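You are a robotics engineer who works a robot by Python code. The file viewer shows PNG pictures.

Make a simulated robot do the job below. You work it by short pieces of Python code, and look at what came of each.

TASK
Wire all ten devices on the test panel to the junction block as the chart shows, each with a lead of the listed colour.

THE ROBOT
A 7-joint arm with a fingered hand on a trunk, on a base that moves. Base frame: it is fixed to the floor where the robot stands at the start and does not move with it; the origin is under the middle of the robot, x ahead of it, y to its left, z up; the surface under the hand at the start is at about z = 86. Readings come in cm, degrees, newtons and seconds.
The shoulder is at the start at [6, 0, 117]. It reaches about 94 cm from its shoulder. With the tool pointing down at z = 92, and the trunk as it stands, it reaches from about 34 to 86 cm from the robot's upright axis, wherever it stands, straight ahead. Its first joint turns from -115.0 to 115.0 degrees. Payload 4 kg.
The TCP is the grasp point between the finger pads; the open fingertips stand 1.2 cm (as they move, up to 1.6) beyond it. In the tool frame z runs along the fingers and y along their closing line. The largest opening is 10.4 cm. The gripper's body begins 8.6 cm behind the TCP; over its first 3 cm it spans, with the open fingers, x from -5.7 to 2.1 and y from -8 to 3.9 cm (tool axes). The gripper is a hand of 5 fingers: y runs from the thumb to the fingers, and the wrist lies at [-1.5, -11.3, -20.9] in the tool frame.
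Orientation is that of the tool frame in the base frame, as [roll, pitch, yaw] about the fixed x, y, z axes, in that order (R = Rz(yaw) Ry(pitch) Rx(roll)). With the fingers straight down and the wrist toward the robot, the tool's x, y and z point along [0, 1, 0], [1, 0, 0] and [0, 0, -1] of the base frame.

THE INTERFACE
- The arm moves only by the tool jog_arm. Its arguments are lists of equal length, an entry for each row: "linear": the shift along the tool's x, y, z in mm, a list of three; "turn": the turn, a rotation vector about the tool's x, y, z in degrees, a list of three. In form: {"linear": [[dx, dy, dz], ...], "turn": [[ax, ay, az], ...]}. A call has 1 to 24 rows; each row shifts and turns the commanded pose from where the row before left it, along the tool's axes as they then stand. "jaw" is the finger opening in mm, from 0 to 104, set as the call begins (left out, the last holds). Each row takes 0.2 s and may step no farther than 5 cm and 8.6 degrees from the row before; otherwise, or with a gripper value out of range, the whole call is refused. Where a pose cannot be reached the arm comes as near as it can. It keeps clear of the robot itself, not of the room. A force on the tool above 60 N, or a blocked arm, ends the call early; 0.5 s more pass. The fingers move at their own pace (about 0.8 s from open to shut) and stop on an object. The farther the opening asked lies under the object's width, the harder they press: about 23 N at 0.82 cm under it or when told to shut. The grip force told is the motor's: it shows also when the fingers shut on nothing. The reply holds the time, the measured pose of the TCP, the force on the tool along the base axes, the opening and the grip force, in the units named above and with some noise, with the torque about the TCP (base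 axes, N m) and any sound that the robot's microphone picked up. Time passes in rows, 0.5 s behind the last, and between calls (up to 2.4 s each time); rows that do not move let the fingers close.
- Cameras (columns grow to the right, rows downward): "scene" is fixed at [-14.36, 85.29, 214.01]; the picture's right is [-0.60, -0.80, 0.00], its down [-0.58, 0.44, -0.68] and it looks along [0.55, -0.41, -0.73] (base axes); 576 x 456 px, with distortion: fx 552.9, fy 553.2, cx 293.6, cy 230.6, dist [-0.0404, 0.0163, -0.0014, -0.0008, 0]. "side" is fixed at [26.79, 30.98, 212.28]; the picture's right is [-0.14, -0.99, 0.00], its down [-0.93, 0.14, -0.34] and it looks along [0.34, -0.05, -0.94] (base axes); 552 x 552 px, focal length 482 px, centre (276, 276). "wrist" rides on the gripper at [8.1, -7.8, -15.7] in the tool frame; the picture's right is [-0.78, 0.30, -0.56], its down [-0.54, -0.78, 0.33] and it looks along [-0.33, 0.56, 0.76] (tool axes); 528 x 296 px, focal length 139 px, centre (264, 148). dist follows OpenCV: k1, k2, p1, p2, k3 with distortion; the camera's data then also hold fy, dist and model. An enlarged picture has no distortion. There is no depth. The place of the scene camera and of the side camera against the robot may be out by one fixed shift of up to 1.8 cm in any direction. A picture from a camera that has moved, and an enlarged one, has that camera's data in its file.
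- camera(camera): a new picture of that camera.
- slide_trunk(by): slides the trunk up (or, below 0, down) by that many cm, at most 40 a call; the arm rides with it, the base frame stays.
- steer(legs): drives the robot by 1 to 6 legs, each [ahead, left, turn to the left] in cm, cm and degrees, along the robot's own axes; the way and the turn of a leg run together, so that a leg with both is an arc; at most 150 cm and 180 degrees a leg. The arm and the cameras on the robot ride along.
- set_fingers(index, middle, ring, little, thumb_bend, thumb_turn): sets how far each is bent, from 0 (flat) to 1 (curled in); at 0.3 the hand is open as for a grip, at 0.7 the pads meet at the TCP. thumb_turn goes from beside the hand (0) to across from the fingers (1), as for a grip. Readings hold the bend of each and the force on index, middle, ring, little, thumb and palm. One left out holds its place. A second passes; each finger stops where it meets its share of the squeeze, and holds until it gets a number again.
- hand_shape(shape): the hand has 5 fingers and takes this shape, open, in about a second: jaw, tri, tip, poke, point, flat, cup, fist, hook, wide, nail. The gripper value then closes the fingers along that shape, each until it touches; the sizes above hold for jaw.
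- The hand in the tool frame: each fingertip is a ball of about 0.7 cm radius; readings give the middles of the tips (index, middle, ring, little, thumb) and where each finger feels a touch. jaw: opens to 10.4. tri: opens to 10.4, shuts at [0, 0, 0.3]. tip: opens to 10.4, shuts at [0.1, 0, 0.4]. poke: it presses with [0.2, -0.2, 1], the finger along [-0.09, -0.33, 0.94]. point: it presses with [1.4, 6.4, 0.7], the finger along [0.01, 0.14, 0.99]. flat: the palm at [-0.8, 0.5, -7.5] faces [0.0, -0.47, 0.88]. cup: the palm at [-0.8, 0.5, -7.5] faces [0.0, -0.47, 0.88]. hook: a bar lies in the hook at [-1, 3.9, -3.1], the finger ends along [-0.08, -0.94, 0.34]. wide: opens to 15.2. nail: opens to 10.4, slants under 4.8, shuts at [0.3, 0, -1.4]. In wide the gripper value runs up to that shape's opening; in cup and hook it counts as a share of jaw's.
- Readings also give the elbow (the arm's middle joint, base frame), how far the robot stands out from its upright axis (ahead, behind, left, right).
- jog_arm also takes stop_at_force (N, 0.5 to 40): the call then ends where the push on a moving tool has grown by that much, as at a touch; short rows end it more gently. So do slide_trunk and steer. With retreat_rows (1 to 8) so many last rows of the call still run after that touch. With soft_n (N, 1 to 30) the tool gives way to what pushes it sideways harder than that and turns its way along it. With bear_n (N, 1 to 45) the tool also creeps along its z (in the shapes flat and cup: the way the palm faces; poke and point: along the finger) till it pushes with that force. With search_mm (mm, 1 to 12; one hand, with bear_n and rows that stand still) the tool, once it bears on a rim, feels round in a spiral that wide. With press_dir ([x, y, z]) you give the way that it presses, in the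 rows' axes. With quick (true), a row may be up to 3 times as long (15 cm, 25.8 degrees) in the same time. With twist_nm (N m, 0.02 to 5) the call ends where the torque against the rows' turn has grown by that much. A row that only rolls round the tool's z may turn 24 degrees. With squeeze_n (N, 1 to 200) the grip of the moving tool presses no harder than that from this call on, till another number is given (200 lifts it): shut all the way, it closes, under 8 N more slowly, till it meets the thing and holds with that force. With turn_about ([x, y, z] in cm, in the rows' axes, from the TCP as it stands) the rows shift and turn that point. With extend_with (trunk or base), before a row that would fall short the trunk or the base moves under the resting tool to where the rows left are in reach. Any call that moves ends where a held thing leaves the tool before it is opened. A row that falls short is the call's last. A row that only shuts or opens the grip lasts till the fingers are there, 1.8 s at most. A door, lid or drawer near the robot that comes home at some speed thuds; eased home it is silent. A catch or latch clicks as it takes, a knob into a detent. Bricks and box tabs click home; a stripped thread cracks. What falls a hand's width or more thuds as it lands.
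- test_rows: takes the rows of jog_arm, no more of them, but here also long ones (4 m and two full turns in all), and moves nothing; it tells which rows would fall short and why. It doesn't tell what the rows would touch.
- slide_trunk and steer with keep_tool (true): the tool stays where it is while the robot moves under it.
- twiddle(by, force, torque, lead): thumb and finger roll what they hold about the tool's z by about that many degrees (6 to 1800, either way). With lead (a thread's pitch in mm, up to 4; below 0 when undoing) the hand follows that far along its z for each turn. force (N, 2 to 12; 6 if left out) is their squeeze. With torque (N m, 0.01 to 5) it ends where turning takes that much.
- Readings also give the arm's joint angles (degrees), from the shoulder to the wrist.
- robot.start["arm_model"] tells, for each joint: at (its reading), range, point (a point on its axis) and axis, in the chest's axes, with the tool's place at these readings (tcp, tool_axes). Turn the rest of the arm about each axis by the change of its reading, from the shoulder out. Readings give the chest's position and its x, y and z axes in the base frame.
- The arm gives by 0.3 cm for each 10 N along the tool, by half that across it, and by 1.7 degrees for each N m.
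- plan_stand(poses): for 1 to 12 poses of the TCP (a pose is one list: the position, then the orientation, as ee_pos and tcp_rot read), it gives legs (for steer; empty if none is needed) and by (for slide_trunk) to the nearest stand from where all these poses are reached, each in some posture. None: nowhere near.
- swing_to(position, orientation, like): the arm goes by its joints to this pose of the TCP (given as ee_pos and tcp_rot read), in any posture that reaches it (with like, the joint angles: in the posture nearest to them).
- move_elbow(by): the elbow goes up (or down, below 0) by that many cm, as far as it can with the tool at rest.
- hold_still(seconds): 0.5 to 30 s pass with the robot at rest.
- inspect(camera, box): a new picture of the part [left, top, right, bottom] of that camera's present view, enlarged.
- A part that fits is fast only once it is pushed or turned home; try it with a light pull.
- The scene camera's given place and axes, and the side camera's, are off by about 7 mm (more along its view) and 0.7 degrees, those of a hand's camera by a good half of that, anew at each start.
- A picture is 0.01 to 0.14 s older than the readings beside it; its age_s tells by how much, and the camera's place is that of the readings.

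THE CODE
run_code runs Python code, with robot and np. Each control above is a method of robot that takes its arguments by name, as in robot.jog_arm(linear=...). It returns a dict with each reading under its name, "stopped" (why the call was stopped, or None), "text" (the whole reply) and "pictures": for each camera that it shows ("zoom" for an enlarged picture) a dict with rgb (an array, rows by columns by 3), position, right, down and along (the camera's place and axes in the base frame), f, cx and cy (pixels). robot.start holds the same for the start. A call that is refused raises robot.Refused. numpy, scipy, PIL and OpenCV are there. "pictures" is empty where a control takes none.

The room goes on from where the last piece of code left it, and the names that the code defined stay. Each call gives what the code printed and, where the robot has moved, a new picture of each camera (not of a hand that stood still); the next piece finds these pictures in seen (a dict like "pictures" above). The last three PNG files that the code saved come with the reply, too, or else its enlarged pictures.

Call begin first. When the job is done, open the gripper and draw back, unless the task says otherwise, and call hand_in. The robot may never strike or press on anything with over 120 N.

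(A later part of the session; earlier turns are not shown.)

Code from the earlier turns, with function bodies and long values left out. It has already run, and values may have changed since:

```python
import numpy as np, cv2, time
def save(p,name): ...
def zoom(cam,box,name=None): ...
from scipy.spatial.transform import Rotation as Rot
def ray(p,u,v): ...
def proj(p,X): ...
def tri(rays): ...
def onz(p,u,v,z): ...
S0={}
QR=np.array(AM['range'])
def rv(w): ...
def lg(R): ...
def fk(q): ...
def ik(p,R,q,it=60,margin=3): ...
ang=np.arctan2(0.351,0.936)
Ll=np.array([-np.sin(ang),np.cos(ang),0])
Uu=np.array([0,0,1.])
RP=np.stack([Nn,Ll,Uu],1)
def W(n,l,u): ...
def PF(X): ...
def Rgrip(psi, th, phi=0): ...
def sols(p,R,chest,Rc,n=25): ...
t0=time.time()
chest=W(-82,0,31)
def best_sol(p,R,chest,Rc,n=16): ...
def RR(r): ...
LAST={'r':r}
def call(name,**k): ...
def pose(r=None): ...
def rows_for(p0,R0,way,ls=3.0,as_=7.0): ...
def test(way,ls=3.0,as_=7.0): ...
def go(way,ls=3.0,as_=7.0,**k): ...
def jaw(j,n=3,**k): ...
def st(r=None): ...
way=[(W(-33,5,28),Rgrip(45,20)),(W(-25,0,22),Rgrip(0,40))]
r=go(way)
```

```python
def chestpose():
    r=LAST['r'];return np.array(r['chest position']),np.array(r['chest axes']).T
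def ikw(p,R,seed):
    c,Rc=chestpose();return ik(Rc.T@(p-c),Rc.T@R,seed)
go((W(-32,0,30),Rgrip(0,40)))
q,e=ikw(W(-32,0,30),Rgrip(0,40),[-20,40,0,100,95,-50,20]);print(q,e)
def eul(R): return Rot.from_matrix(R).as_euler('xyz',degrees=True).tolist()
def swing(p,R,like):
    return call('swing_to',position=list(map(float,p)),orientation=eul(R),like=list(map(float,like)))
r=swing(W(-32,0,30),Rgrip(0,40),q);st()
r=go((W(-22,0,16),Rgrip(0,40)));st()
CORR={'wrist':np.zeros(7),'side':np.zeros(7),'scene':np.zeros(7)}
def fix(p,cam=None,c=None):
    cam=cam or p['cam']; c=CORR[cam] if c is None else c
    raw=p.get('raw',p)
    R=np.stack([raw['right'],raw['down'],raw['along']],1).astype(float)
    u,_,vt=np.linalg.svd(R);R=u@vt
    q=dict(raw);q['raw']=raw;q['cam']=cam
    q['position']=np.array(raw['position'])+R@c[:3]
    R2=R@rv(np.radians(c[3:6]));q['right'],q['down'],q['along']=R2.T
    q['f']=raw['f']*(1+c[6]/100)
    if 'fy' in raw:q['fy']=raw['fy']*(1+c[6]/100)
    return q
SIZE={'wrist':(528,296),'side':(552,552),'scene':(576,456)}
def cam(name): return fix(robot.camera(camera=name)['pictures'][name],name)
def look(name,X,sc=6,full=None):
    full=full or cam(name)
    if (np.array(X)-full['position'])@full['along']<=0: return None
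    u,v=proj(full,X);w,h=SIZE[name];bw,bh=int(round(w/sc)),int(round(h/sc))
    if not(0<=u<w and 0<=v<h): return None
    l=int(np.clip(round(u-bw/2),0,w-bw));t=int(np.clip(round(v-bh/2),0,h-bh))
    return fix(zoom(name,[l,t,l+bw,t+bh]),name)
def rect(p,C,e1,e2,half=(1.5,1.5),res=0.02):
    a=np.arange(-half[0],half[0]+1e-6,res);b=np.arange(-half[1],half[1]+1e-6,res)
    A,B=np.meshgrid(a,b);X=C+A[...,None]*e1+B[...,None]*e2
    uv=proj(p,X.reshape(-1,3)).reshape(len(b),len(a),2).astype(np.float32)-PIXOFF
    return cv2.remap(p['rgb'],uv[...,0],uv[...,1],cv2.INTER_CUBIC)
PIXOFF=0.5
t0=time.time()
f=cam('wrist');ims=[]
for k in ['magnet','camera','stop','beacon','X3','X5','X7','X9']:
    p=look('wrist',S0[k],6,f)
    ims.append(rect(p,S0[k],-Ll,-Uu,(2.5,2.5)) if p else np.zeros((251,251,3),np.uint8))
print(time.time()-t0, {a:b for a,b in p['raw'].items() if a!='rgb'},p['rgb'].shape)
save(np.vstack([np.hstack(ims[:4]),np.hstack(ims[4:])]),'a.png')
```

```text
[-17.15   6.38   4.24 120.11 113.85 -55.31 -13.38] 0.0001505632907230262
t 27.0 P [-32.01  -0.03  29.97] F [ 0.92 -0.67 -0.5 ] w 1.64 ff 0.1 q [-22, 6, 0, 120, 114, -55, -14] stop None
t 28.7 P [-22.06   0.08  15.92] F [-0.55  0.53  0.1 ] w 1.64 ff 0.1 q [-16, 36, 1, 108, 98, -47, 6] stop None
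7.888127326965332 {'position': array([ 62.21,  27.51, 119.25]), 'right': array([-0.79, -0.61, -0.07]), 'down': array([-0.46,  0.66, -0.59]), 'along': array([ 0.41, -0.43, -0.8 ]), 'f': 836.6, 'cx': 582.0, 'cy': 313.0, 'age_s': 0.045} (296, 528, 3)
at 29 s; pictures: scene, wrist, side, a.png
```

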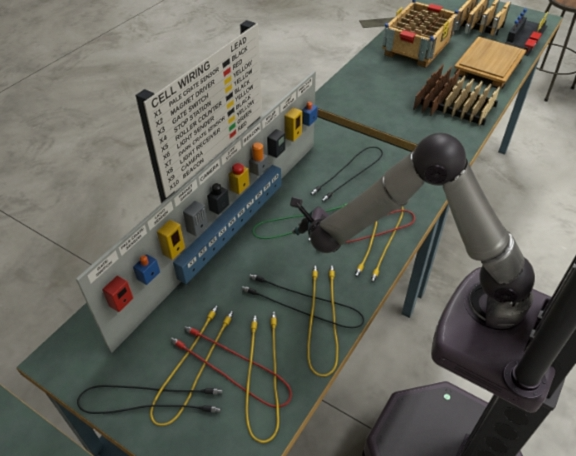

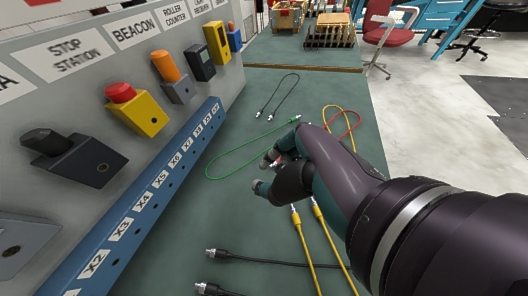

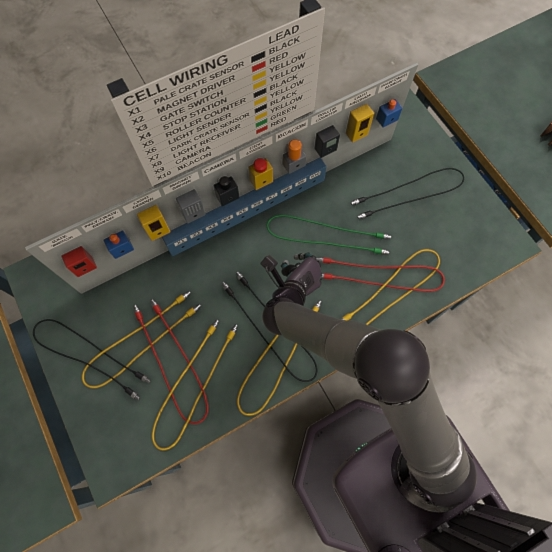

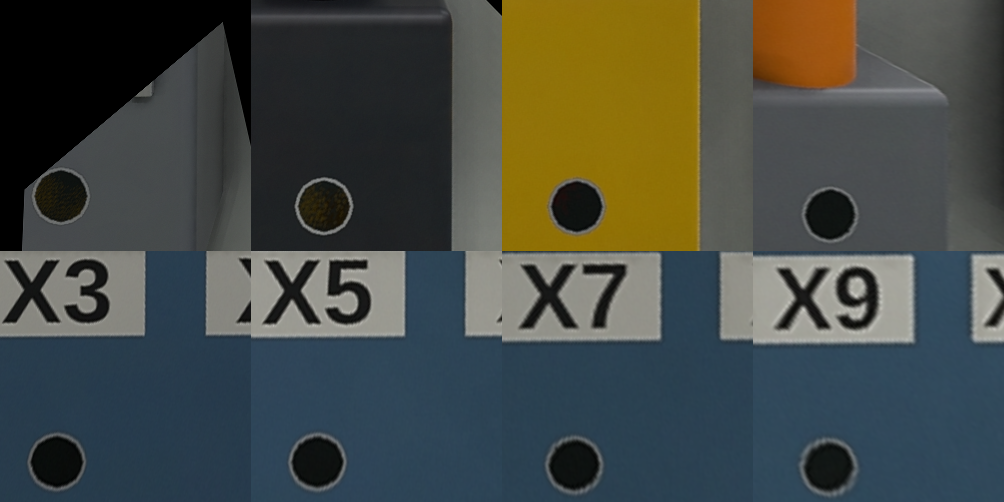

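```python
def ring_kernel(res,r0=0.5,r1=0.58):
    n=int(0.7/res);y,x=np.mgrid[-n:n+1,-n:n+1]*res;r=np.hypot(x,y)
    a=np.exp(-((r-0.54)/0.04)**2);b=np.exp(-((r-0.42)/0.05)**2)+0.5*(r<0.38)
    return (a/a.sum()-b/b.sum()).astype(np.float32)
def find_socket(p,C,half=1.5,res=0.02):
    im=rect(p,C,-Ll,-Uu,(half,half),res)
    g=im.astype(np.float32).min(2)*0.7+0.3*im.astype(np.float32).mean(2)
    valid=(im.sum(2)>0).astype(np.uint8)
    k=ring_kernel(res)
    s=cv2.matchTemplate(g,k,cv2.TM_CCOEFF_NORMED);n=k.shape[0]//2
    v=cv2.erode(valid,np.ones((2*n-6,2*n-6),np.uint8))[n:-n,n:-n]
    s=np.where(v>0,s,-1)
    j,i=np.unravel_index(s.argmax(),s.shape);sc=s[j,i]
    di=dj=0
    if 0<i<s.shape[1]-1 and 0<j<s.shape[0]-1:
        di=0.5*(s[j,i-1]-s[j,i+1])/(s[j,i-1]-2*sc+s[j,i+1]-1e-9);dj=0.5*(s[j-1,i]-s[j+1,i])/(s[j-1,i]-2*sc+s[j+1,i]-1e-9)
    else: sc=-1
    X=C-Ll*((i+n+di)*res-half)-Uu*((j+n+dj)*res-half)
    im=im.copy();cv2.circle(im,(int(i+n),int(j+n)),2,(255,0,0),-1);cv2.putText(im,'%.2f'%sc,(2,14),0,0.5,(0,255,0),1)
    return X,sc,im
def light(p):
    return {k:v for k,v in p['raw'].items() if k!='rgb'}
OBS=[]
def tile(ims,cols,size=None):
    if size: ims=[cv2.resize(i,size,interpolation=cv2.INTER_AREA) for i in ims]
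    h=max(i.shape[0] for i in ims);w=max(i.shape[1] for i in ims)
    ims=[np.pad(i,((0,h-i.shape[0]),(0,w-i.shape[1]),(0,0))) for i in ims]
    while len(ims)%cols: ims.append(np.zeros_like(ims[0]))
    return np.vstack([np.hstack(ims[i:i+cols]) for i in range(0,len(ims),cols)])
def collect(name,S,vid,half=1.6,maxd=70,sc=6,keys=None):
    f=cam(name);ims=[];cache=[]
    for k in (keys or S):
        X=S[k]
        if name=='wrist' and np.linalg.norm(X-f['position'])>maxd: continue
        if (X-f['position'])@f['along']<3: continue
        p=None
        for c in cache:
            uv=proj(c,np.array([X+a*Ll+b*Uu for a in(-1.2,1.2) for b in(-1.2,1.2)]));h,w=c['rgb'].shape[:2]
            if uv.min()>0 and uv[:,0].max()<w and uv[:,1].max()<h: p=c
        if p is None:
            p=look(name,X,sc,f)
            if p is None: continue
            cache.append(p)
        Y,s,im=find_socket(p,X,half);cv2.putText(im,k,(2,im.shape[0]-5),0,0.5,(0,255,0),1);ims.append(im)
        if s>0.55: OBS.append(dict(cam=name,vid=vid,k=k,raw=light(p),uv=proj(p,Y),s=s))
    return ims
SG={k:v+1.1*Ll-1.6*Uu for k,v in S0.items()}
ims=collect('side',S0,'side')+collect('scene',S0,'scene')
save(tile(ims,10,(120,120)),'a.png')
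ims=collect('wrist',SG,'w0',half=2.0)
save(tile(ims,10,(120,120)),'b.png')
print(len(OBS))
```

```text
53
at 29 s; pictures: a.png, b.png
```

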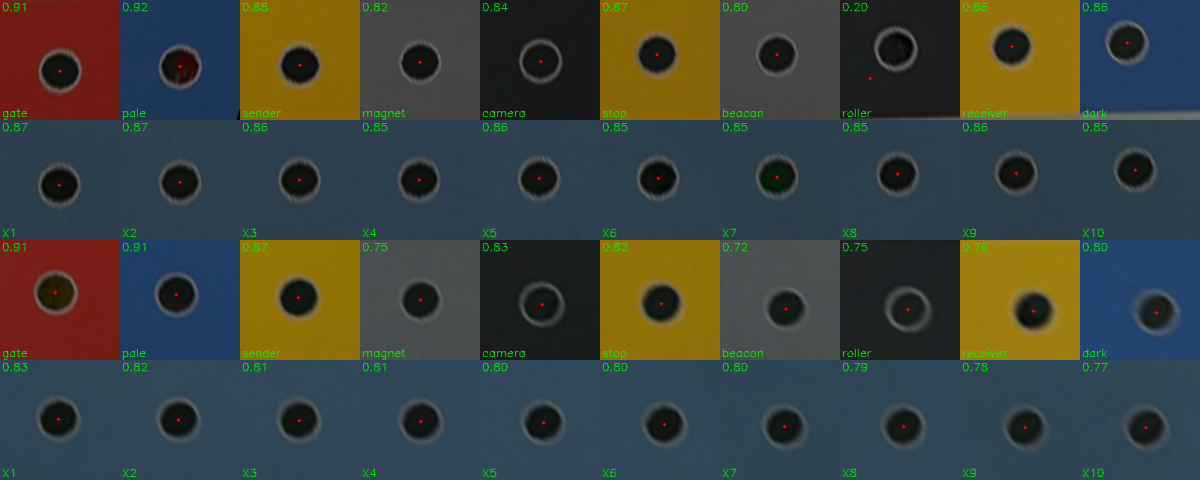

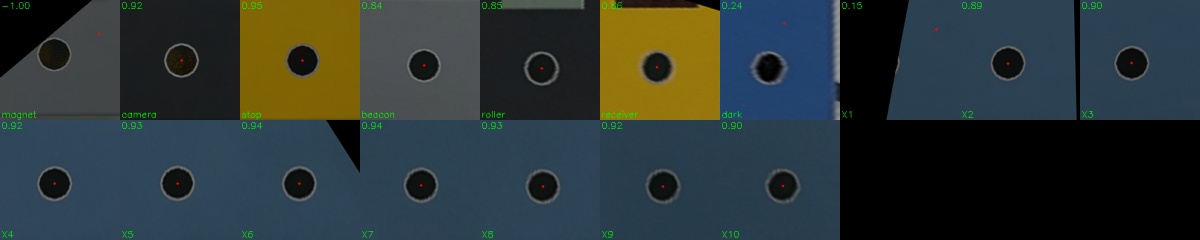

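```python
def rectmask(p,C,e1,e2,half,res):
    q=dict(p);q['rgb']=np.full(p['rgb'].shape[:2],255,np.uint8);return rect(q,C,e1,e2,half,res)>250
def find_socket(p,C,half=1.5,res=0.02):
    im=rect(p,C,-Ll,-Uu,(half,half),res)
    g=im.astype(np.float32).min(2)*0.7+0.3*im.astype(np.float32).mean(2)
    valid=rectmask(p,C,-Ll,-Uu,(half,half),res).astype(np.uint8)
    k=ring_kernel(res)
    s=cv2.matchTemplate(g,k,cv2.TM_CCOEFF_NORMED);n=k.shape[0]//2
    v=cv2.erode(valid,cv2.getStructuringElement(cv2.MORPH_ELLIPSE,(2*n-7,2*n-7)))[n:-n,n:-n]
    s=np.where(v>0,s,-1)
    j,i=np.unravel_index(s.argmax(),s.shape);sc=s[j,i]
    di=dj=0
    if 0<i<s.shape[1]-1 and 0<j<s.shape[0]-1 and s[j-1:j+2,i-1:i+2].min()>-1:
        di=0.5*(s[j,i-1]-s[j,i+1])/(s[j,i-1]-2*sc+s[j,i+1]-1e-9);dj=0.5*(s[j-1,i]-s[j+1,i])/(s[j-1,i]-2*sc+s[j+1,i]-1e-9)
    else: sc=-1
    X=C-Ll*((i+n+di)*res-half)-Uu*((j+n+dj)*res-half)
    im=im.copy();cv2.circle(im,(int(i+n),int(j+n)),2,(255,0,0),-1);cv2.putText(im,'%.2f'%sc,(2,14),0,0.5,(0,255,0),1)
    return X,sc,im
HP=[((8.1,-7.8,-15.7),3.0),((-1.5,-11.3,-20.9),6.0),((-1.5,-6.5,-14.5),4.5)]
for x in (-4.8,1.4):
    for y,z in ((3,-4.5),(3,-9),(-5,-11),(0,-11)): HP.append(((x,y,z),1.0))
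HP+= [((0,-4,-3),1.4),((0,3,-2),1.0)]
HPp=np.array([h[0] for h in HP],float);HPr=np.array([h[1] for h in HP])
def clear(p,R):
    X=PF(p+HPp@R.T)
    return round(float((X[:,2]-HPr).min()),1),round(float((np.where(X[:,2]-HPr<30,0,3)-X[:,0]-HPr).min()),1)
def visit(p,R,vid,show=True):
    print(vid,'clear',clear(p,R),test([(p,R)]).split('\n')[0])
    go((p,R));call('hold_still',seconds=0.5);st()
    return collect('wrist',SG,vid,half=1.8,maxd=55)
ims=[]
ims+=visit(W(-20,22,15),Rgrip(0,40),'w1')
ims+=visit(W(-24,36,16),Rgrip(20,40),'w2')
ims+=visit(W(-20,5,14),Rgrip(60,30),'w3')
ims+=visit(W(-20,-22,16),Rgrip(10,40),'w4')
save(tile(ims,12,(100,100)),'a.png');print(len(OBS))
```

```text
w1 clear (14.4, 20.3) every row is in reach
t 31.3 P [-19.94  21.84  15.  ] F [0.09 0.07 0.03] w 1.64 ff 0.1 q [-32, 51, 10, 81, 112, -70, 1] stop None
w2 clear (15.4, 23.2) every row is in reach
t 33.4 P [-23.92  36.14  16.29] F [-0.08  0.12 -0.17] w 1.64 ff 0.0 q [-42, 51, 14, 78, 107, -67, -5] stop None
w3 clear (14.5, 16.9) every row is in reach
t 36.8 P [-19.93   5.08  14.04] F [-0.31 -0.05 -0.11] w 1.64 ff 0.1 q [13, 36, 18, 109, 28, -12, 7] stop None
w4 clear (15.4, 19.7) every row is in reach
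t 40.3 P [-20.14 -21.9   15.96] F [-0.03  0.27  0.52] w 1.64 ff 0.0 q [19, 37, 2, 106, 53, -22, 16] stop None
104
at 40 s; pictures: scene, wrist, side, a.png
```

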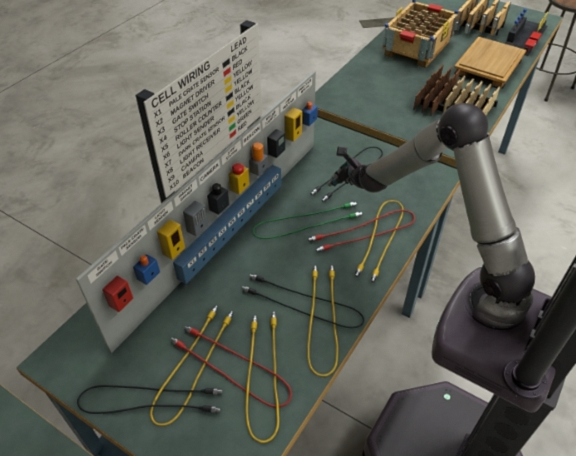

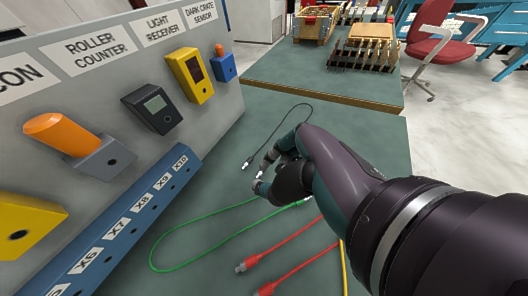

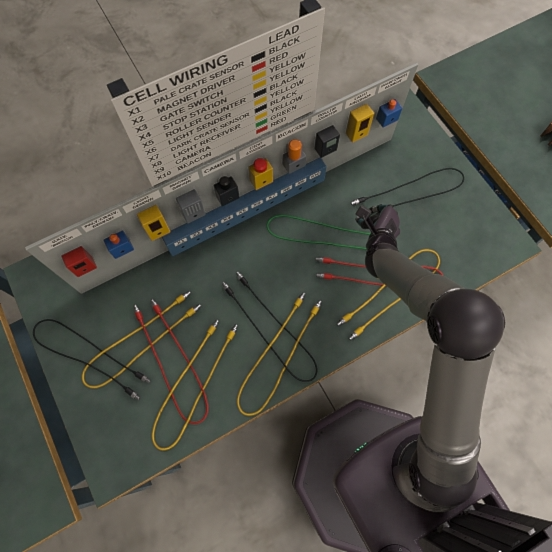

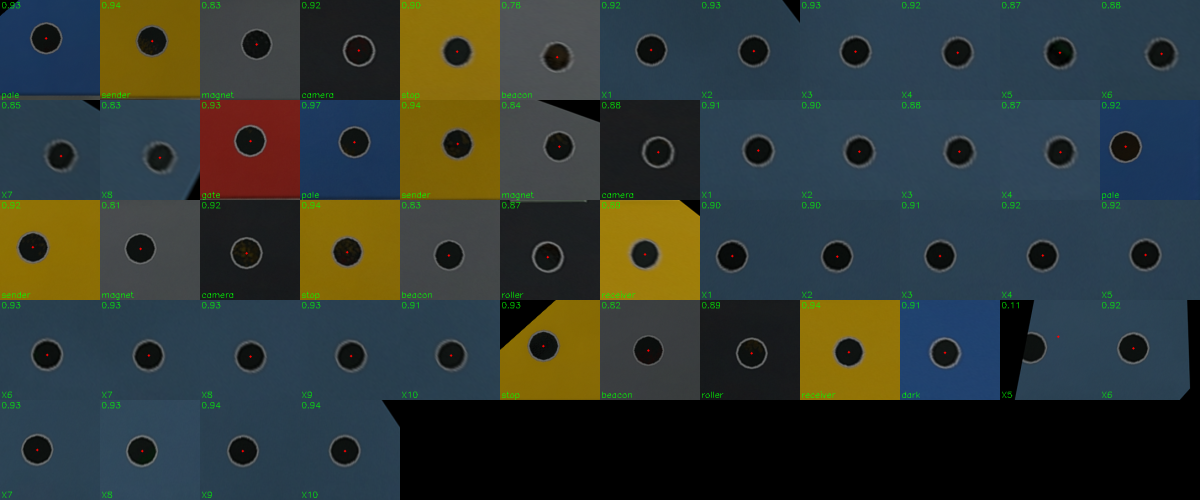

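```python
ims=[]
ims+=visit(W(-20,-20,14),Rgrip(70,10),'w5')
ims+=visit(W(-20,-5,16),Rgrip(120,-10),'w6')
ims+=visit(W(-14,-10,14),Rgrip(180,-40),'w7')
ims+=visit(W(-14,15,18),Rgrip(170,-40),'w8')
ims+=visit(W(-20,20,20),Rgrip(110,0),'w9')
save(tile(ims,12,(100,100)),'a.png');print(len(OBS))
```

```text
w5 clear (15.0, 16.0) every row is in reach
t 43.5 P [-19.93 -20.26  13.93] F [0.32 0.32 0.13] w 1.64 ff 0.1 q [38, 41, 17, 92, 8, 12, -12] stop None
w6 clear (17.0, 14.4) every row is in reach
t 46.3 P [-20.07  -4.91  16.11] F [ 0.18  0.02 -0.09] w 1.64 ff 0.1 q [36, 39, 35, 97, -9, 16, -40] stop None
w7 clear (14.5, 12.2) every row is in reach
t 49.7 P [-13.96  -9.93  13.73] F [0.4  0.33 0.14] w 1.64 ff 0.1 q [60, 78, 75, 78, -30, 40, -114] stop None
w8 clear (18.5, 11.7) every row is in reach
t 53.5 P [-14.04  15.3   18.11] F [ 0.05 -0.07  0.17] w 1.64 ff 0.0 q [26, 50, 50, 92, -26, 7, -73] stop None
w9 clear (21.0, 14.5) every row is in reach
t 56.8 P [-19.94  19.8   19.94] F [-0.15 -0.29 -0.31] w 1.64 ff 0.1 q [-20, 33, -2, 90, 6, 20, -7] stop None
153
at 57 s; pictures: scene, wrist, side, a.png
```

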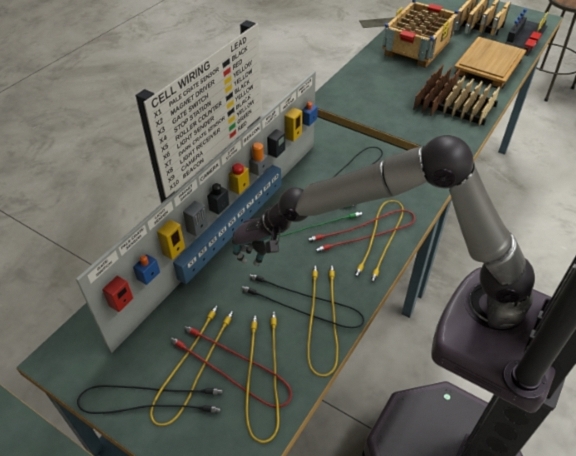

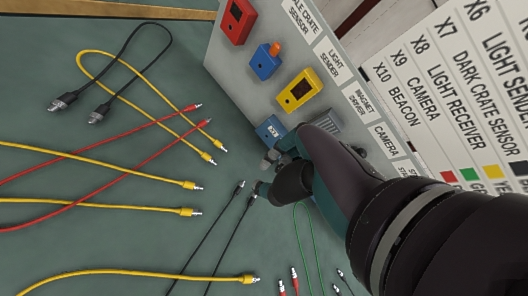

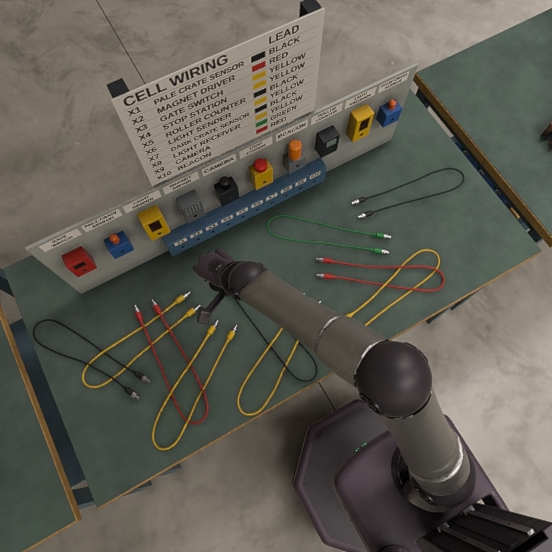

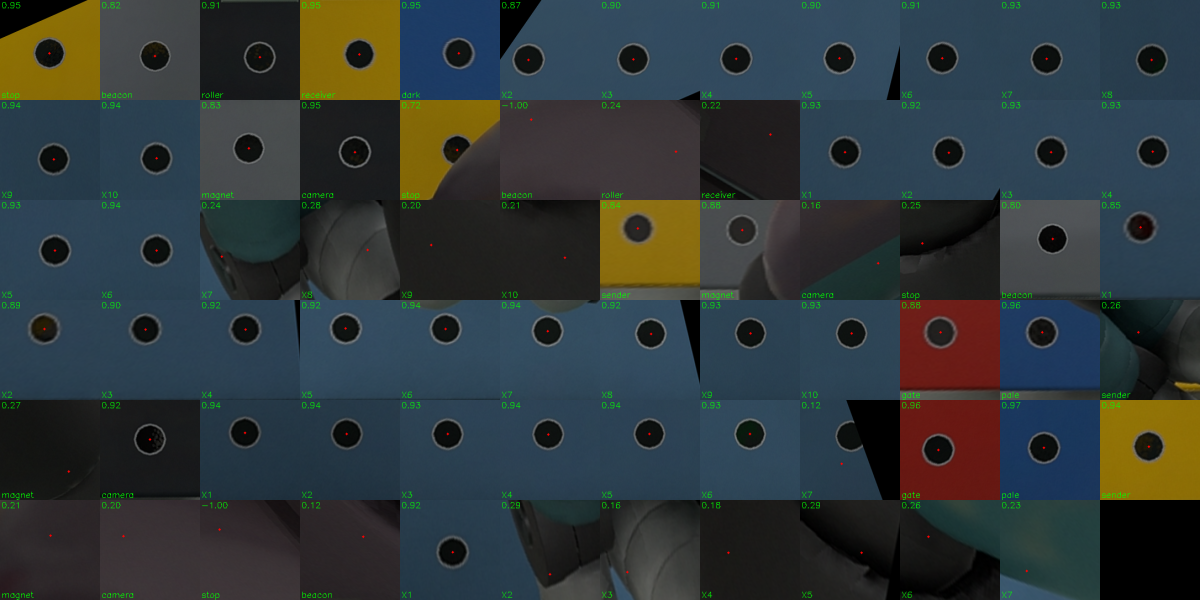

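```python
from scipy.optimize import least_squares
KEYS=list(S0.keys());DEV=KEYS[:10];BLK=KEYS[10:]
OBS=[o for o in OBS if not(o['vid']=='w6' and o['k']=='stop')]
def ba(free=True,pervw=True):
    vids=sorted({o['vid'] for o in OBS if o['cam']=='wrist'})
    def unpack(x):
        C={'wrist':x[0:7],'side':x[7:14],'scene':x[14:21]}
        V={v:x[21+6*i:27+6*i] for i,v in enumerate(vids)}
        y=x[21+6*len(vids):]
        if free: S={k:SG[k]+y[3*i:3*i+3] for i,k in enumerate(KEYS)}
        else:
            n0,l0,yaw,hd,hb,pd,pb,dn,dl=y;S={}
            for i in range(10):
                for k,l,n,h in ((DEV[i],(4.5-i)*(9.8+pd),0,17.5+hd),(BLK[i],(4.5-i)*(4.6+pb)+dl,dn,4.7+hb)):
                    a=np.radians(yaw);S[k]=W(n0+n*np.cos(a)-l*np.sin(a),l0+l*np.cos(a)+n*np.sin(a),h)
        return C,V,S,y
    def res(x):
        C,V,S,y=unpack(x);r=[]
        for o in OBS:
            c=C[o['cam']].copy()
            if o['cam']=='wrist': c[:6]+=V[o['vid']]
            p=fix(o['raw'],o['cam'],c);r+=list((proj(p,S[o['k']])-o['uv'])/0.7)
        r+=list(C['wrist']/[.4,.4,.4,.4,.4,.4,.3])
        for k in('side','scene'): r+=list(C[k]/[1.5,1.5,1.5,.7,.7,.7,.3])
        for v in vids: r+=list(V[v]/([.03]*3+[.06]*3 if pervw else [1e-4]*6))
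        r+=list(y/5)
        return np.array(r)
    x0=np.zeros(21+6*len(vids)+(60 if free else 9))
    s=least_squares(res,x0,loss='soft_l1')
    r=res(s.x)[:2*len(OBS)].reshape(-1,2)*0.7
    print('rms px',np.sqrt((r**2).mean()),'max',np.abs(r).max())
    return unpack(s.x)
C,V,S,y=ba(True)
for k in C:print(k,C[k])
for k in V:print(k,V[k])
for k in S:print(k,PF(S[k]))
C2,V2,S2,y2=ba(False);print(np.round(y2,3).tolist())
for k in C2:print(k,C2[k])
```

```text
rms px 0.12449206865738925 max 0.535807794957293
wrist [ 0.17  0.03 -0.39  0.46 -0.05  0.21 -0.07]
side [-0.44  1.15  0.34 -0.05 -0.13  0.   -0.04]
scene [ 0.1   1.03  0.85 -0.09 -0.14 -0.38  0.  ]
w0 [-0.01  0.   -0.02 -0.   -0.03  0.07]
w1 [-0.    0.    0.07  0.02 -0.02 -0.13]
w2 [-0.02  0.05 -0.01 -0.04 -0.04 -0.08]
w3 [ 0.02 -0.   -0.04  0.02  0.06  0.01]
w4 [ 0.03 -0.04  0.02  0.03  0.1  -0.01]
w5 [-0.05 -0.01  0.01  0.01 -0.06  0.  ]
w6 [ 0.01 -0.03 -0.    0.12  0.04 -0.  ]
w7 [-0.02 -0.03  0.06  0.02 -0.09  0.08]
w8 [ 0.02  0.02 -0.08 -0.08  0.04 -0.02]
w9 [ 0.01  0.03 -0.   -0.07  0.01  0.05]
gate [-0.87 45.19 18.12]
pale [-0.82 35.4  18.15]
sender [-0.74 25.62 18.16]
magnet [-0.65 15.82 18.17]
camera [-0.55  6.02 18.17]
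stop [-0.48 -3.77 18.19]
beacon [ -0.39 -13.56  18.21]
roller [ -0.3  -23.36  18.22]
receiver [ -0.22 -33.16  18.23]
dark [ -0.16 -42.94  18.26]
X1 [-0.71 21.8   5.58]
X2 [-0.67 17.21  5.57]
X3 [-0.63 12.61  5.58]
X4 [-0.59  8.01  5.59]
X5 [-0.54  3.41  5.59]
X6 [-0.51 -1.19  5.59]
X7 [-0.47 -5.79  5.61]
X8 [ -0.42 -10.38   5.61]
X9 [ -0.39 -14.98   5.62]
X10 [ -0.34 -19.58   5.62]
rms px 0.14275969156828316 max 0.7234634084588265
[-0.524, 1.111, 0.43, 0.67, 0.881, -0.008, -0.003, -0.004, 0.002]
wrist [ 0.17  0.03 -0.37  0.43 -0.06  0.29 -0.05]
side [-0.32  1.1   0.36 -0.08 -0.19  0.07 -0.02]
scene [ 0.11  0.91  0.88 -0.14 -0.15 -0.3   0.02]
at 57 s; pictures: none, as the robot has not moved
```

```python
for k in C2: CORR[k]=C2[k].copy()
SK={k:v.copy() for k,v in S2.items()}
O=W(y2[0],y2[1],0);ang+=np.radians(y2[2])
Nn=np.array([np.cos(ang),np.sin(ang),0]);Ll=np.array([-np.sin(ang),np.cos(ang),0]);RP=np.stack([Nn,Ll,Uu],1)
SG=SK
print({k:PF(v).round(2).tolist() for k,v in SK.items()})
way=[(W(-35,-5,25),Rgrip(70,20)),(W(-60,-45,25),Rgrip(20,20))]
print(test(way));go(way);st()
def ortho(name='side',nr=(-52,6),lr=(-66,66),u=0.5,res=0.1,sc=3,grid=True):
    f=cam(name);w,h=SIZE[name]
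    C=W((nr[0]+nr[1])/2,(lr[0]+lr[1])/2,u);half=((lr[1]-lr[0])/2,(nr[1]-nr[0])/2)
    out=rect(f,C,-Ll,-Nn,half,res)
    a=np.arange(-half[0],half[0]+1e-6,res);b=np.arange(-half[1],half[1]+1e-6,res)
    A,B=np.meshgrid(a,b);uv=proj(f,(C-A[...,None]*Ll-B[...,None]*Nn).reshape(-1,3))
    bw,bh=int(w/sc),int(h/sc)
    if sc>1:
      u0,v0=np.maximum(uv.min(0)-2,0).astype(int);u1,v1=np.minimum(uv.max(0)+2,[w,h]).astype(int)
      for l in range(u0,u1,bw-6):
        for t in range(v0,v1,bh-6):
            if not((uv[:,0]>l)&(uv[:,0]<l+bw)&(uv[:,1]>t)&(uv[:,1]<t+bh)).any(): continue
            l2=min(l,w-bw);t2=min(t,h-bh)
            p=fix(zoom(name,[l2,t2,l2+bw,t2+bh]),name)
            m=cv2.erode(rectmask(p,C,-Ll,-Nn,half,res).astype(np.uint8),np.ones((3,3),np.uint8))>0
            out[m]=rect(p,C,-Ll,-Nn,half,res)[m]
    out=np.clip(255*(out/255.)**0.8*1.1,0,255).astype(np.uint8)
    if grid:
        step=10 if (lr[1]-lr[0])>40 else 2
        for l in range(int(np.ceil(lr[0]/step))*step,int(lr[1])+1,step):
            x=int(round((lr[1]-l)/res));cv2.putText(out,str(l),(x-8,12),0,0.4,(255,255,255),1)
            for n in range(int(np.ceil(nr[0]/step))*step,int(nr[1])+1,step):
                y=int(round((nr[1]-n)/res));cv2.drawMarker(out,(x,y),(255,255,255),0,5,1)
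        for n in range(int(np.ceil(nr[0]/step))*step,int(nr[1])+1,step):
            cv2.putText(out,str(n),(0,int((nr[1]-n)/res)+4),0,0.4,(255,255,255),1)
    return out
save(ortho(),'a.png')
```

```text
{'gate': [-0.0, 44.06, 18.17], 'X1': [-0.0, 20.69, 5.58], 'pale': [-0.0, 34.27, 18.17], 'X2': [-0.0, 16.09, 5.58], 'sender': [-0.0, 24.48, 18.17], 'X3': [-0.0, 11.49, 5.58], 'magnet': [0.0, 14.69, 18.17], 'X4': [-0.0, 6.9, 5.58], 'camera': [-0.0, 4.9, 18.17], 'X5': [-0.0, 2.3, 5.58], 'stop': [-0.0, -4.9, 18.17], 'X6': [-0.0, -2.3, 5.58], 'beacon': [-0.0, -14.69, 18.17], 'X7': [-0.0, -6.89, 5.58], 'roller': [-0.0, -24.48, 18.17], 'X8': [-0.0, -11.49, 5.58], 'receiver': [-0.0, -34.27, 18.17], 'X9': [-0.0, -16.09, 5.58], 'dark': [-0.0, -44.06, 18.17], 'X10': [-0.0, -20.68, 5.58]}
every row is in reach
fingertips at the last pose, as now bent (base frame): [[49.8, -34.6, 110.4], [46.5, -34.9, 114.8], [44.9, -35.9, 115.0], [43.9, -36.7, 115.3], [47.6, -32.3, 110.5]]
t 63.7 P [-59.78 -45.22  24.77] F [-0.28  0.11 -0.3 ] w 1.64 ff 0.1 q [64, 15, -22, 112, 62, 34, -54] stop None
at 64 s; pictures: scene, wrist, side, a.png
```

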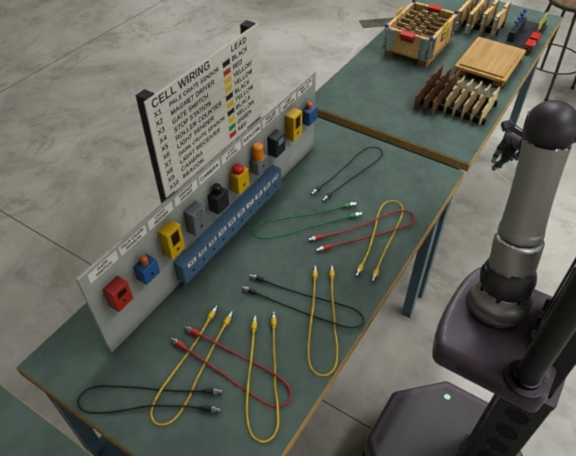

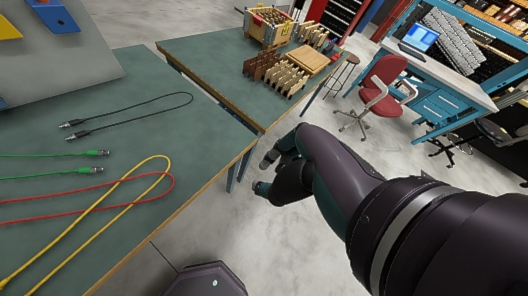

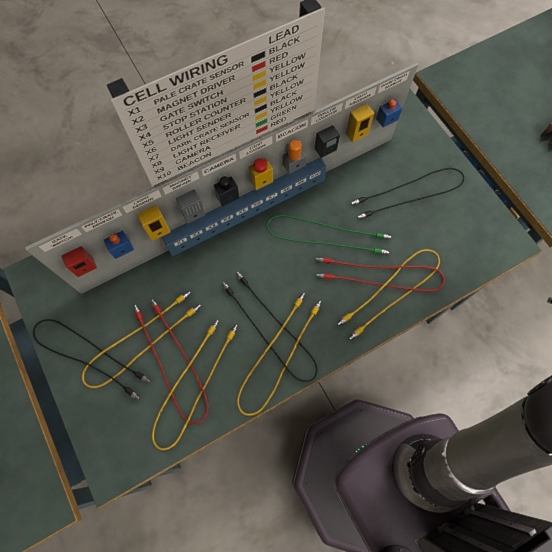

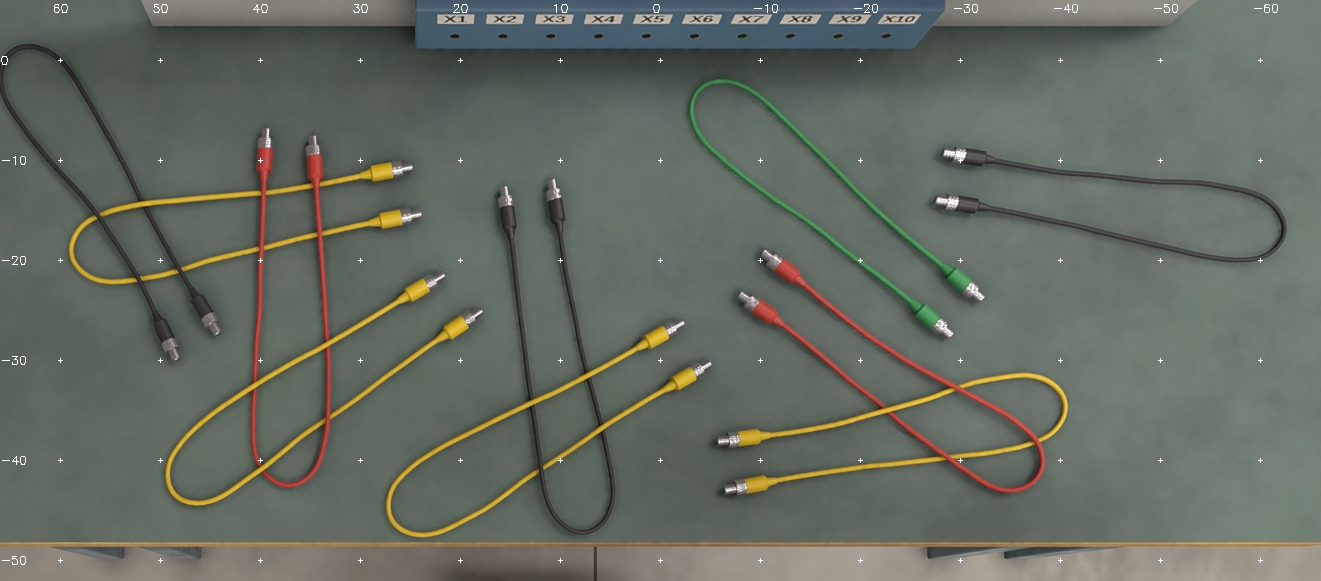

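```python
way=[(W(-35,-20,22),Rgrip(45,30)),(W(-22,-14,9),Rgrip(50,38))]
print(test(way));go(way,jaw=32);call('hold_still',seconds=0.5);st()
X=W(-20.5,-12,0.8)
V={c:look(c,X,6) for c in('wrist','side','scene')}
for c in V: save(V[c],c+'.png')
```

```text
every row is in reach
fingertips at the last pose, as now bent (base frame): [[74.2, 8.9, 94.8], [71.1, 5.8, 98.2], [70.2, 4.3, 97.9], [69.7, 3.0, 97.7], [71.2, 9.8, 94.8]]
t 68.5 P [-21.84 -13.88   8.84] F [ 0.22  0.32 -0.14] w 3.2 ff 0.0 q [23, 44, -2, 110, 139, 29, -105] stop None
at 69 s; pictures: scene, wrist, side, wrist.png, side.png, scene.png
```

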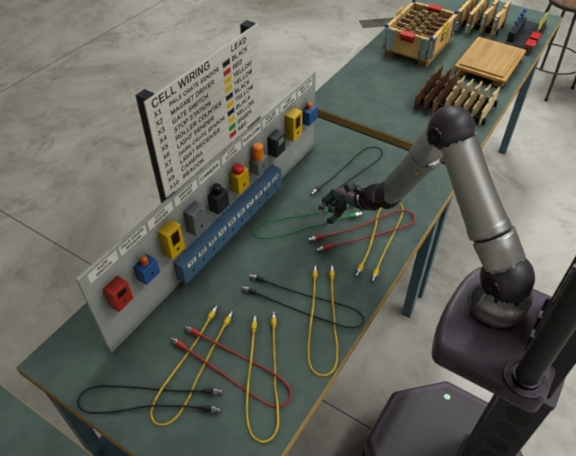

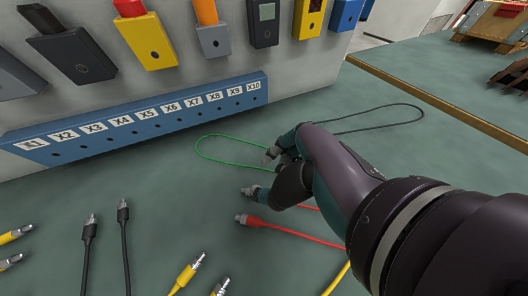

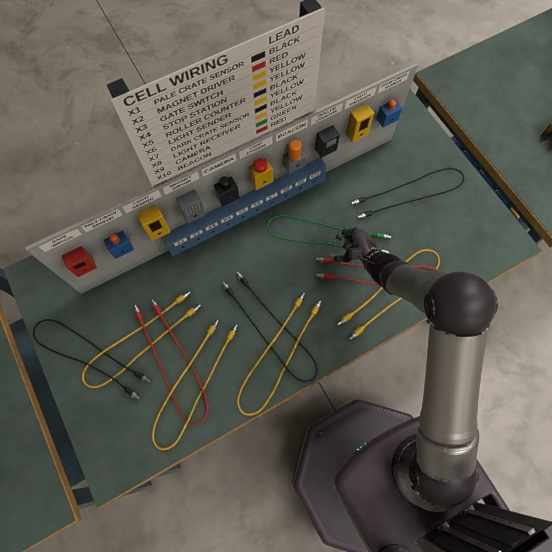

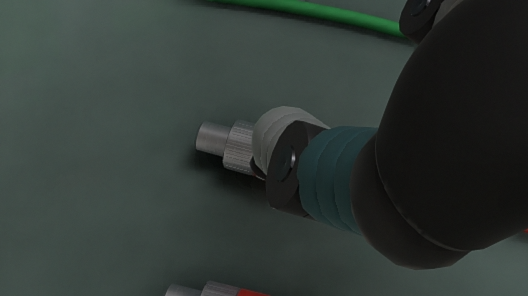

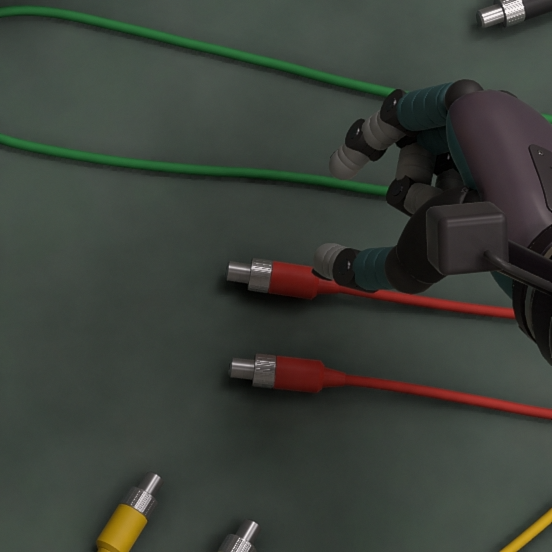

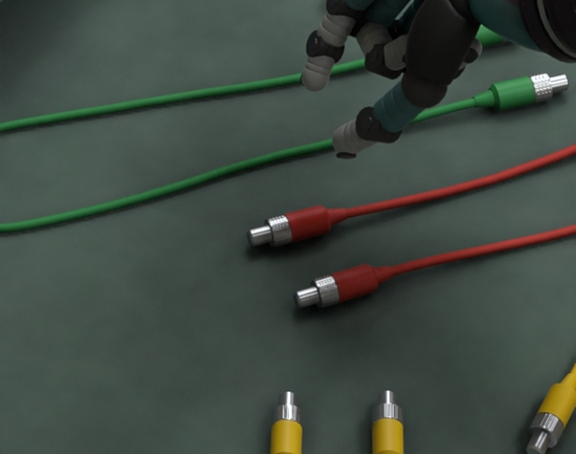

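```python
tip,e=tri([ray(V['side'],231,368),ray(V['scene'],298,298)]);print(PF(tip),e)
tail,e=tri([ray(V['side'],346,380),ray(V['scene'],393,271)]);print(PF(tail),e)
a=(tip-tail)/np.linalg.norm(tip-tail);print(a@RP,np.linalg.norm(tip-tail))
V['wrist']=look('wrist',(tip+tail)/2,6)
def axisview(p,tip,a,res=0.01,half=(3.6,1.4),mid=2.6):
    C=tip-mid*a;d=C-p['position'];e2=np.cross(a,d);e2/=np.linalg.norm(e2)
    im=rect(p,C,-a,e2,half,res);return np.clip(255*(im/255.)**0.7*1.1,0,255).astype(np.uint8)
ims=[]
for c in V:
    im=axisview(V[c],tip,a)
    for x in range(100,700,100): cv2.line(im,(x,0),(x,15),(255,255,0),1)
    cv2.line(im,(0,140),(30,140),(255,255,0),1)
    ims.append(im)
save(tile(ims,1),'a.png')
```

```text
[-23.5   -7.77   1.02] [np.float64(0.009559581845732102), np.float64(0.00955958184575438)]
[-26.52 -12.14   0.75] [np.float64(0.00019762418035767452), np.float64(0.0001976241803496628)]
[0.57 0.82 0.05] 5.314585509561656
at 69 s; pictures: a.png
```

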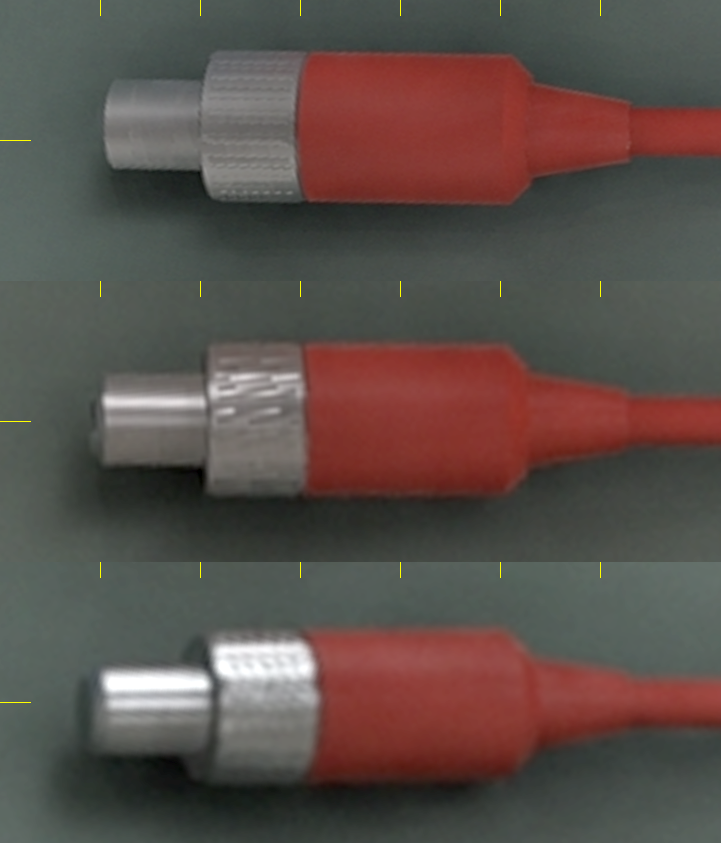

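```python
from scipy.ndimage import map_coordinates
def unit(v): return v/np.linalg.norm(v,axis=-1,keepdims=True)
SS=np.r_[np.linspace(0.12,0.88,8),np.linspace(1.15,1.9,6),np.linspace(2.1,4.0,10),np.linspace(4.35,5.15,4)]
RS=np.r_[[0.45]*8,[0.745]*6,[0.75]*10,np.linspace(0.42,0.31,4)]
def contour(p,T,A,smax=5.3):
    # T,A: (n,3). returns points (n,m,3), outward normals (n,m,3), weights
    T=np.atleast_2d(T);A=np.atleast_2d(A)
    m=SS<=smax;ss,rs=SS[m],RS[m]
    d=unit(T-1.0*A-p['position']);e2=unit(np.cross(A,d));e3=np.cross(A,e2) # e3 points toward the camera
    e3*=-np.sign((e3*d).sum(1))[:,None]
    P=[];Nv=[];w=[]
    for sg in(1,-1):
        P.append(T[:,None]-ss[None,:,None]*A[:,None]+sg*rs[None,:,None]*e2[:,None]);Nv.append(np.repeat(sg*e2[:,None],len(ss),1));w+=[1.]*len(ss)
    front=np.sign((d*A).sum(1))[:,None,None] # >0: seen from behind
    for s,r,ts,sil,ww in((0.0,0.42,np.linspace(-.8,.8,7),True,1.3),(1.02,0.70,np.array([-.9,-.78,.78,.9]),True,1.0),(2.0,0.74,np.linspace(-.8,.8,7),False,1.3)):
        c=np.sqrt(1-ts**2)[None,:,None]
        sgn=front if sil else 1
        P.append(T[:,None]-s*A[:,None]+r*(ts[None,:,None]*e2[:,None]+sgn*c*e3[:,None]));Nv.append(np.repeat(A[:,None],len(ts),1));w+=[ww]*len(ts)
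    return np.concatenate(P,1),np.concatenate(Nv,1),np.array(w)
def prep(p,X):
    pxcm=p['f']/abs((X-p['position'])@p['along'])
    g=(255*(p['rgb']/255.)**0.7).astype(np.float32)
    return {s:cv2.GaussianBlur(g,(0,0),max(0.5,s*pxcm*0.6)) for s in(0.16,0.09,0.05)}
def samp(im,uv):
    uv=(uv-PIXOFF).astype(np.float32)
    return cv2.remap(im,uv[...,0],uv[...,1],cv2.INTER_LINEAR,borderMode=cv2.BORDER_REPLICATE)
def edge_score(p,pr,T,A,s,smax):
    P,Nv,w=contour(p,T,A,smax);n,m=P.shape[:2]
    a=samp(pr[s],proj(p,(P+s*Nv).reshape(-1,3)).reshape(n,m,2));b=samp(pr[s],proj(p,(P-s*Nv).reshape(-1,3)).reshape(n,m,2))
    g=np.linalg.norm(a-b,axis=2)
    return (g/(g+45)*w).sum(1)/w.sum()
frng=np.random.default_rng(1)
def fit_plug(views,tip,a,sig=(.3,.3,.3,5,5),smax=5.3,pivot=2.0,prior=0.004):
    # offsets: along, sideways, up (cm at pivot), yaw, pitch (deg)
    a=unit(np.array(a,float));l=unit(np.cross(Uu,a));u=np.cross(a,l);sig=np.array(sig,float)
    prs=[prep(p,tip) for p in views]
    def mk(x):
        A=unit(a+np.tan(np.radians(x[:,3:4]))*l+np.tan(np.radians(x[:,4:5]))*u)
        return tip-pivot*a+x[:,0:1]*a+x[:,1:2]*l+x[:,2:3]*u+pivot*A,A
    mu=np.zeros(5);Cv=np.diag(sig**2+1e-12)
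    for it,s in enumerate([.16]*4+[.09]*4+[.05]*7):
        n=3000 if it==0 else 500
        x=frng.multivariate_normal(mu,Cv,n);T,A=mk(x)
        sc=sum(edge_score(p,pr,T,A,s,smax) for p,pr in zip(views,prs))/len(views)-prior*((x/(sig+1e-4))**2).sum(1)
        e=x[np.argsort(-sc)[:40]];mu=e.mean(0);Cv=np.cov(e.T)*1.8+np.diag((sig*0.02)**2+1e-12)
    T,A=mk(mu[None]);return T[0],A[0],[round(float(edge_score(p,pr,T,A,.05,smax)[0]),2) for p,pr in zip(views,prs)]
def overlay(p,tip,a,res=0.02,half=(3.6,1.6),mid=2.4,smax=5.3):
    C=tip-mid*a;d=unit(C-p['position']);e2=unit(np.cross(a,d));e1=np.cross(e2,d);e1*=-np.sign(e1@a)
    if np.cross(e1,e2)@d<0:e2=-e2
    im=rect(p,C,e1,e2,half,res);im=np.clip(255*(im/255.)**0.7*1.1,0,255).astype(np.uint8)
    P=contour(p,tip,a,smax)[0][0];o=p['position']
    Q=o+(P-o)*(((C-o)@d)/((P-o)@d))[:,None]-C
    for q in Q: cv2.circle(im,(int(round((q@e1+half[0])/res)),int(round((q@e2+half[1])/res))),1,(0,255,255),-1)
    return im
def hp(a):
    b=np.array(a)@RP;return round(float(np.degrees(np.arctan2(b[1],b[0]))),1),round(float(np.degrees(np.arcsin(b[2]))),1)
t0=time.time()
for vs in (['wrist','side','scene'],['wrist','scene'],['side','scene'],['wrist','side']):
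    T,A,s=fit_plug([V[c] for c in vs],tip,a);print(vs,PF(T),hp(A),s)
print(time.time()-t0)
T,A,s=fit_plug(list(V.values()),tip,a)
save(tile([overlay(V[c],T,A) for c in V],3),'a.png')
```

```text
['wrist', 'side', 'scene'] [-23.35  -7.92   0.59] (54.2, -0.5) [0.54, 0.48, 0.47]
['wrist', 'scene'] [-23.35  -7.92   0.62] (54.2, -0.3) [0.55, 0.47]
['side', 'scene'] [-23.43  -7.9    0.7 ] (53.8, -1.3) [0.5, 0.46]
['wrist', 'side'] [-23.35  -7.93   0.54] (54.0, -1.0) [0.54, 0.49]
2.774372100830078
at 69 s; pictures: a.png
```

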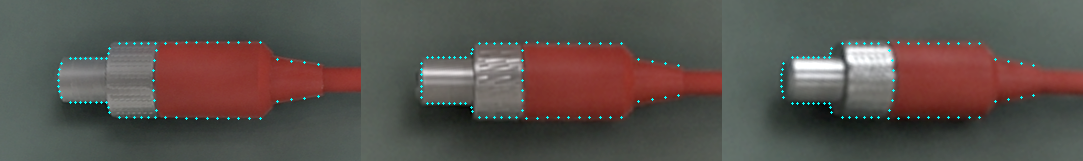

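```python
HAX=0.62
BALL=np.array([0.04,-0.04,0.34])
def adir(psi,pit=0):
    psi,pit=np.radians([psi,pit]);return RP@np.array([np.cos(psi)*np.cos(pit),np.sin(psi)*np.cos(pit),np.sin(pit)])
def locate(n,l,psi,cams=('side','scene'),sig=(.4,.4,.08,6,1.5),u=None,name='a.png'):
    tip=W(n,l,HAX if u is None else u);a=adir(psi)
    vs=[look(c,tip-2.4*a,6) for c in cams];vs=[v for v in vs if v is not None]
    T,A,s=fit_plug(vs,tip,a,sig);print('plug',PF(T),hp(A),s)
    im=tile([overlay(v,T,A) for v in vs],3)
    if name: save(im,name)
    return T,A,im
def Rg(psi,th,rev): return Rgrip(psi+180,-th) if rev else Rgrip(psi,th)
def grasp_pose(T,A,th=35,rev=False,s=2.9,dz=0.08):
    R=Rg(hp(A)[0],th,rev);C=T-s*A+dz*Uu
    return C-R@BALL,R
def settle(p,R,n=2,tol=0.04,**k):
    for i in range(n):
        p0,R0=pose()
        if np.linalg.norm(p-p0)<tol and np.degrees(np.linalg.norm(lg(R0.T@R)))<0.25: break
        go((p,R),**k)
T,A,_=locate(-19.1,-10.3,50)
gp,gR=grasp_pose(T,A)
print(test([(gp+3*Uu,gR),(gp,gR),(gp+7*Uu,gR),(W(-8,-20.7,6),Rgrip(0,35)),(W(-2,-20.7,6),Rgrip(0,35))]))
go((gp+3*Uu,gR),jaw=27);settle(gp+3*Uu,gR);st()
r=go((gp,gR),ls=0.5,stop_at_force=4);st();print(PF(gp),r['finger forces'])
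save(tile([look(c,gp,6)['rgb'] for c in('wrist','scene')],2),'b.png')
```

```text
plug [-19.22 -10.23   0.66] (51.1, -0.7) [0.5, 0.47]
every row is in reach
fingertips at the last pose, as now bent (base frame): [[94.6, 7.9, 91.9], [90.3, 9.1, 95.6], [88.5, 8.7, 95.3], [87.2, 8.3, 95.2], [92.9, 12.2, 92.0]]
t 71.7 P [-21.22 -12.7    4.02] F [ 0.09 -0.04  0.5 ] w 2.77 ff 0.2 q [18, 51, -5, 107, 146, 30, -110] stop None
t 73.4 P [-21.14 -12.84   1.26] F [-0.34 -0.62  1.8 ] w 2.79 ff 0.0 q [18, 56, -5, 105, 148, 34, -113] stop None
[-21.15 -12.69   1.03] [0.0, 0.0, 0.1, 0.2, 2.2, 0.1]
at 73 s; pictures: scene, wrist, side, a.png, b.png
```

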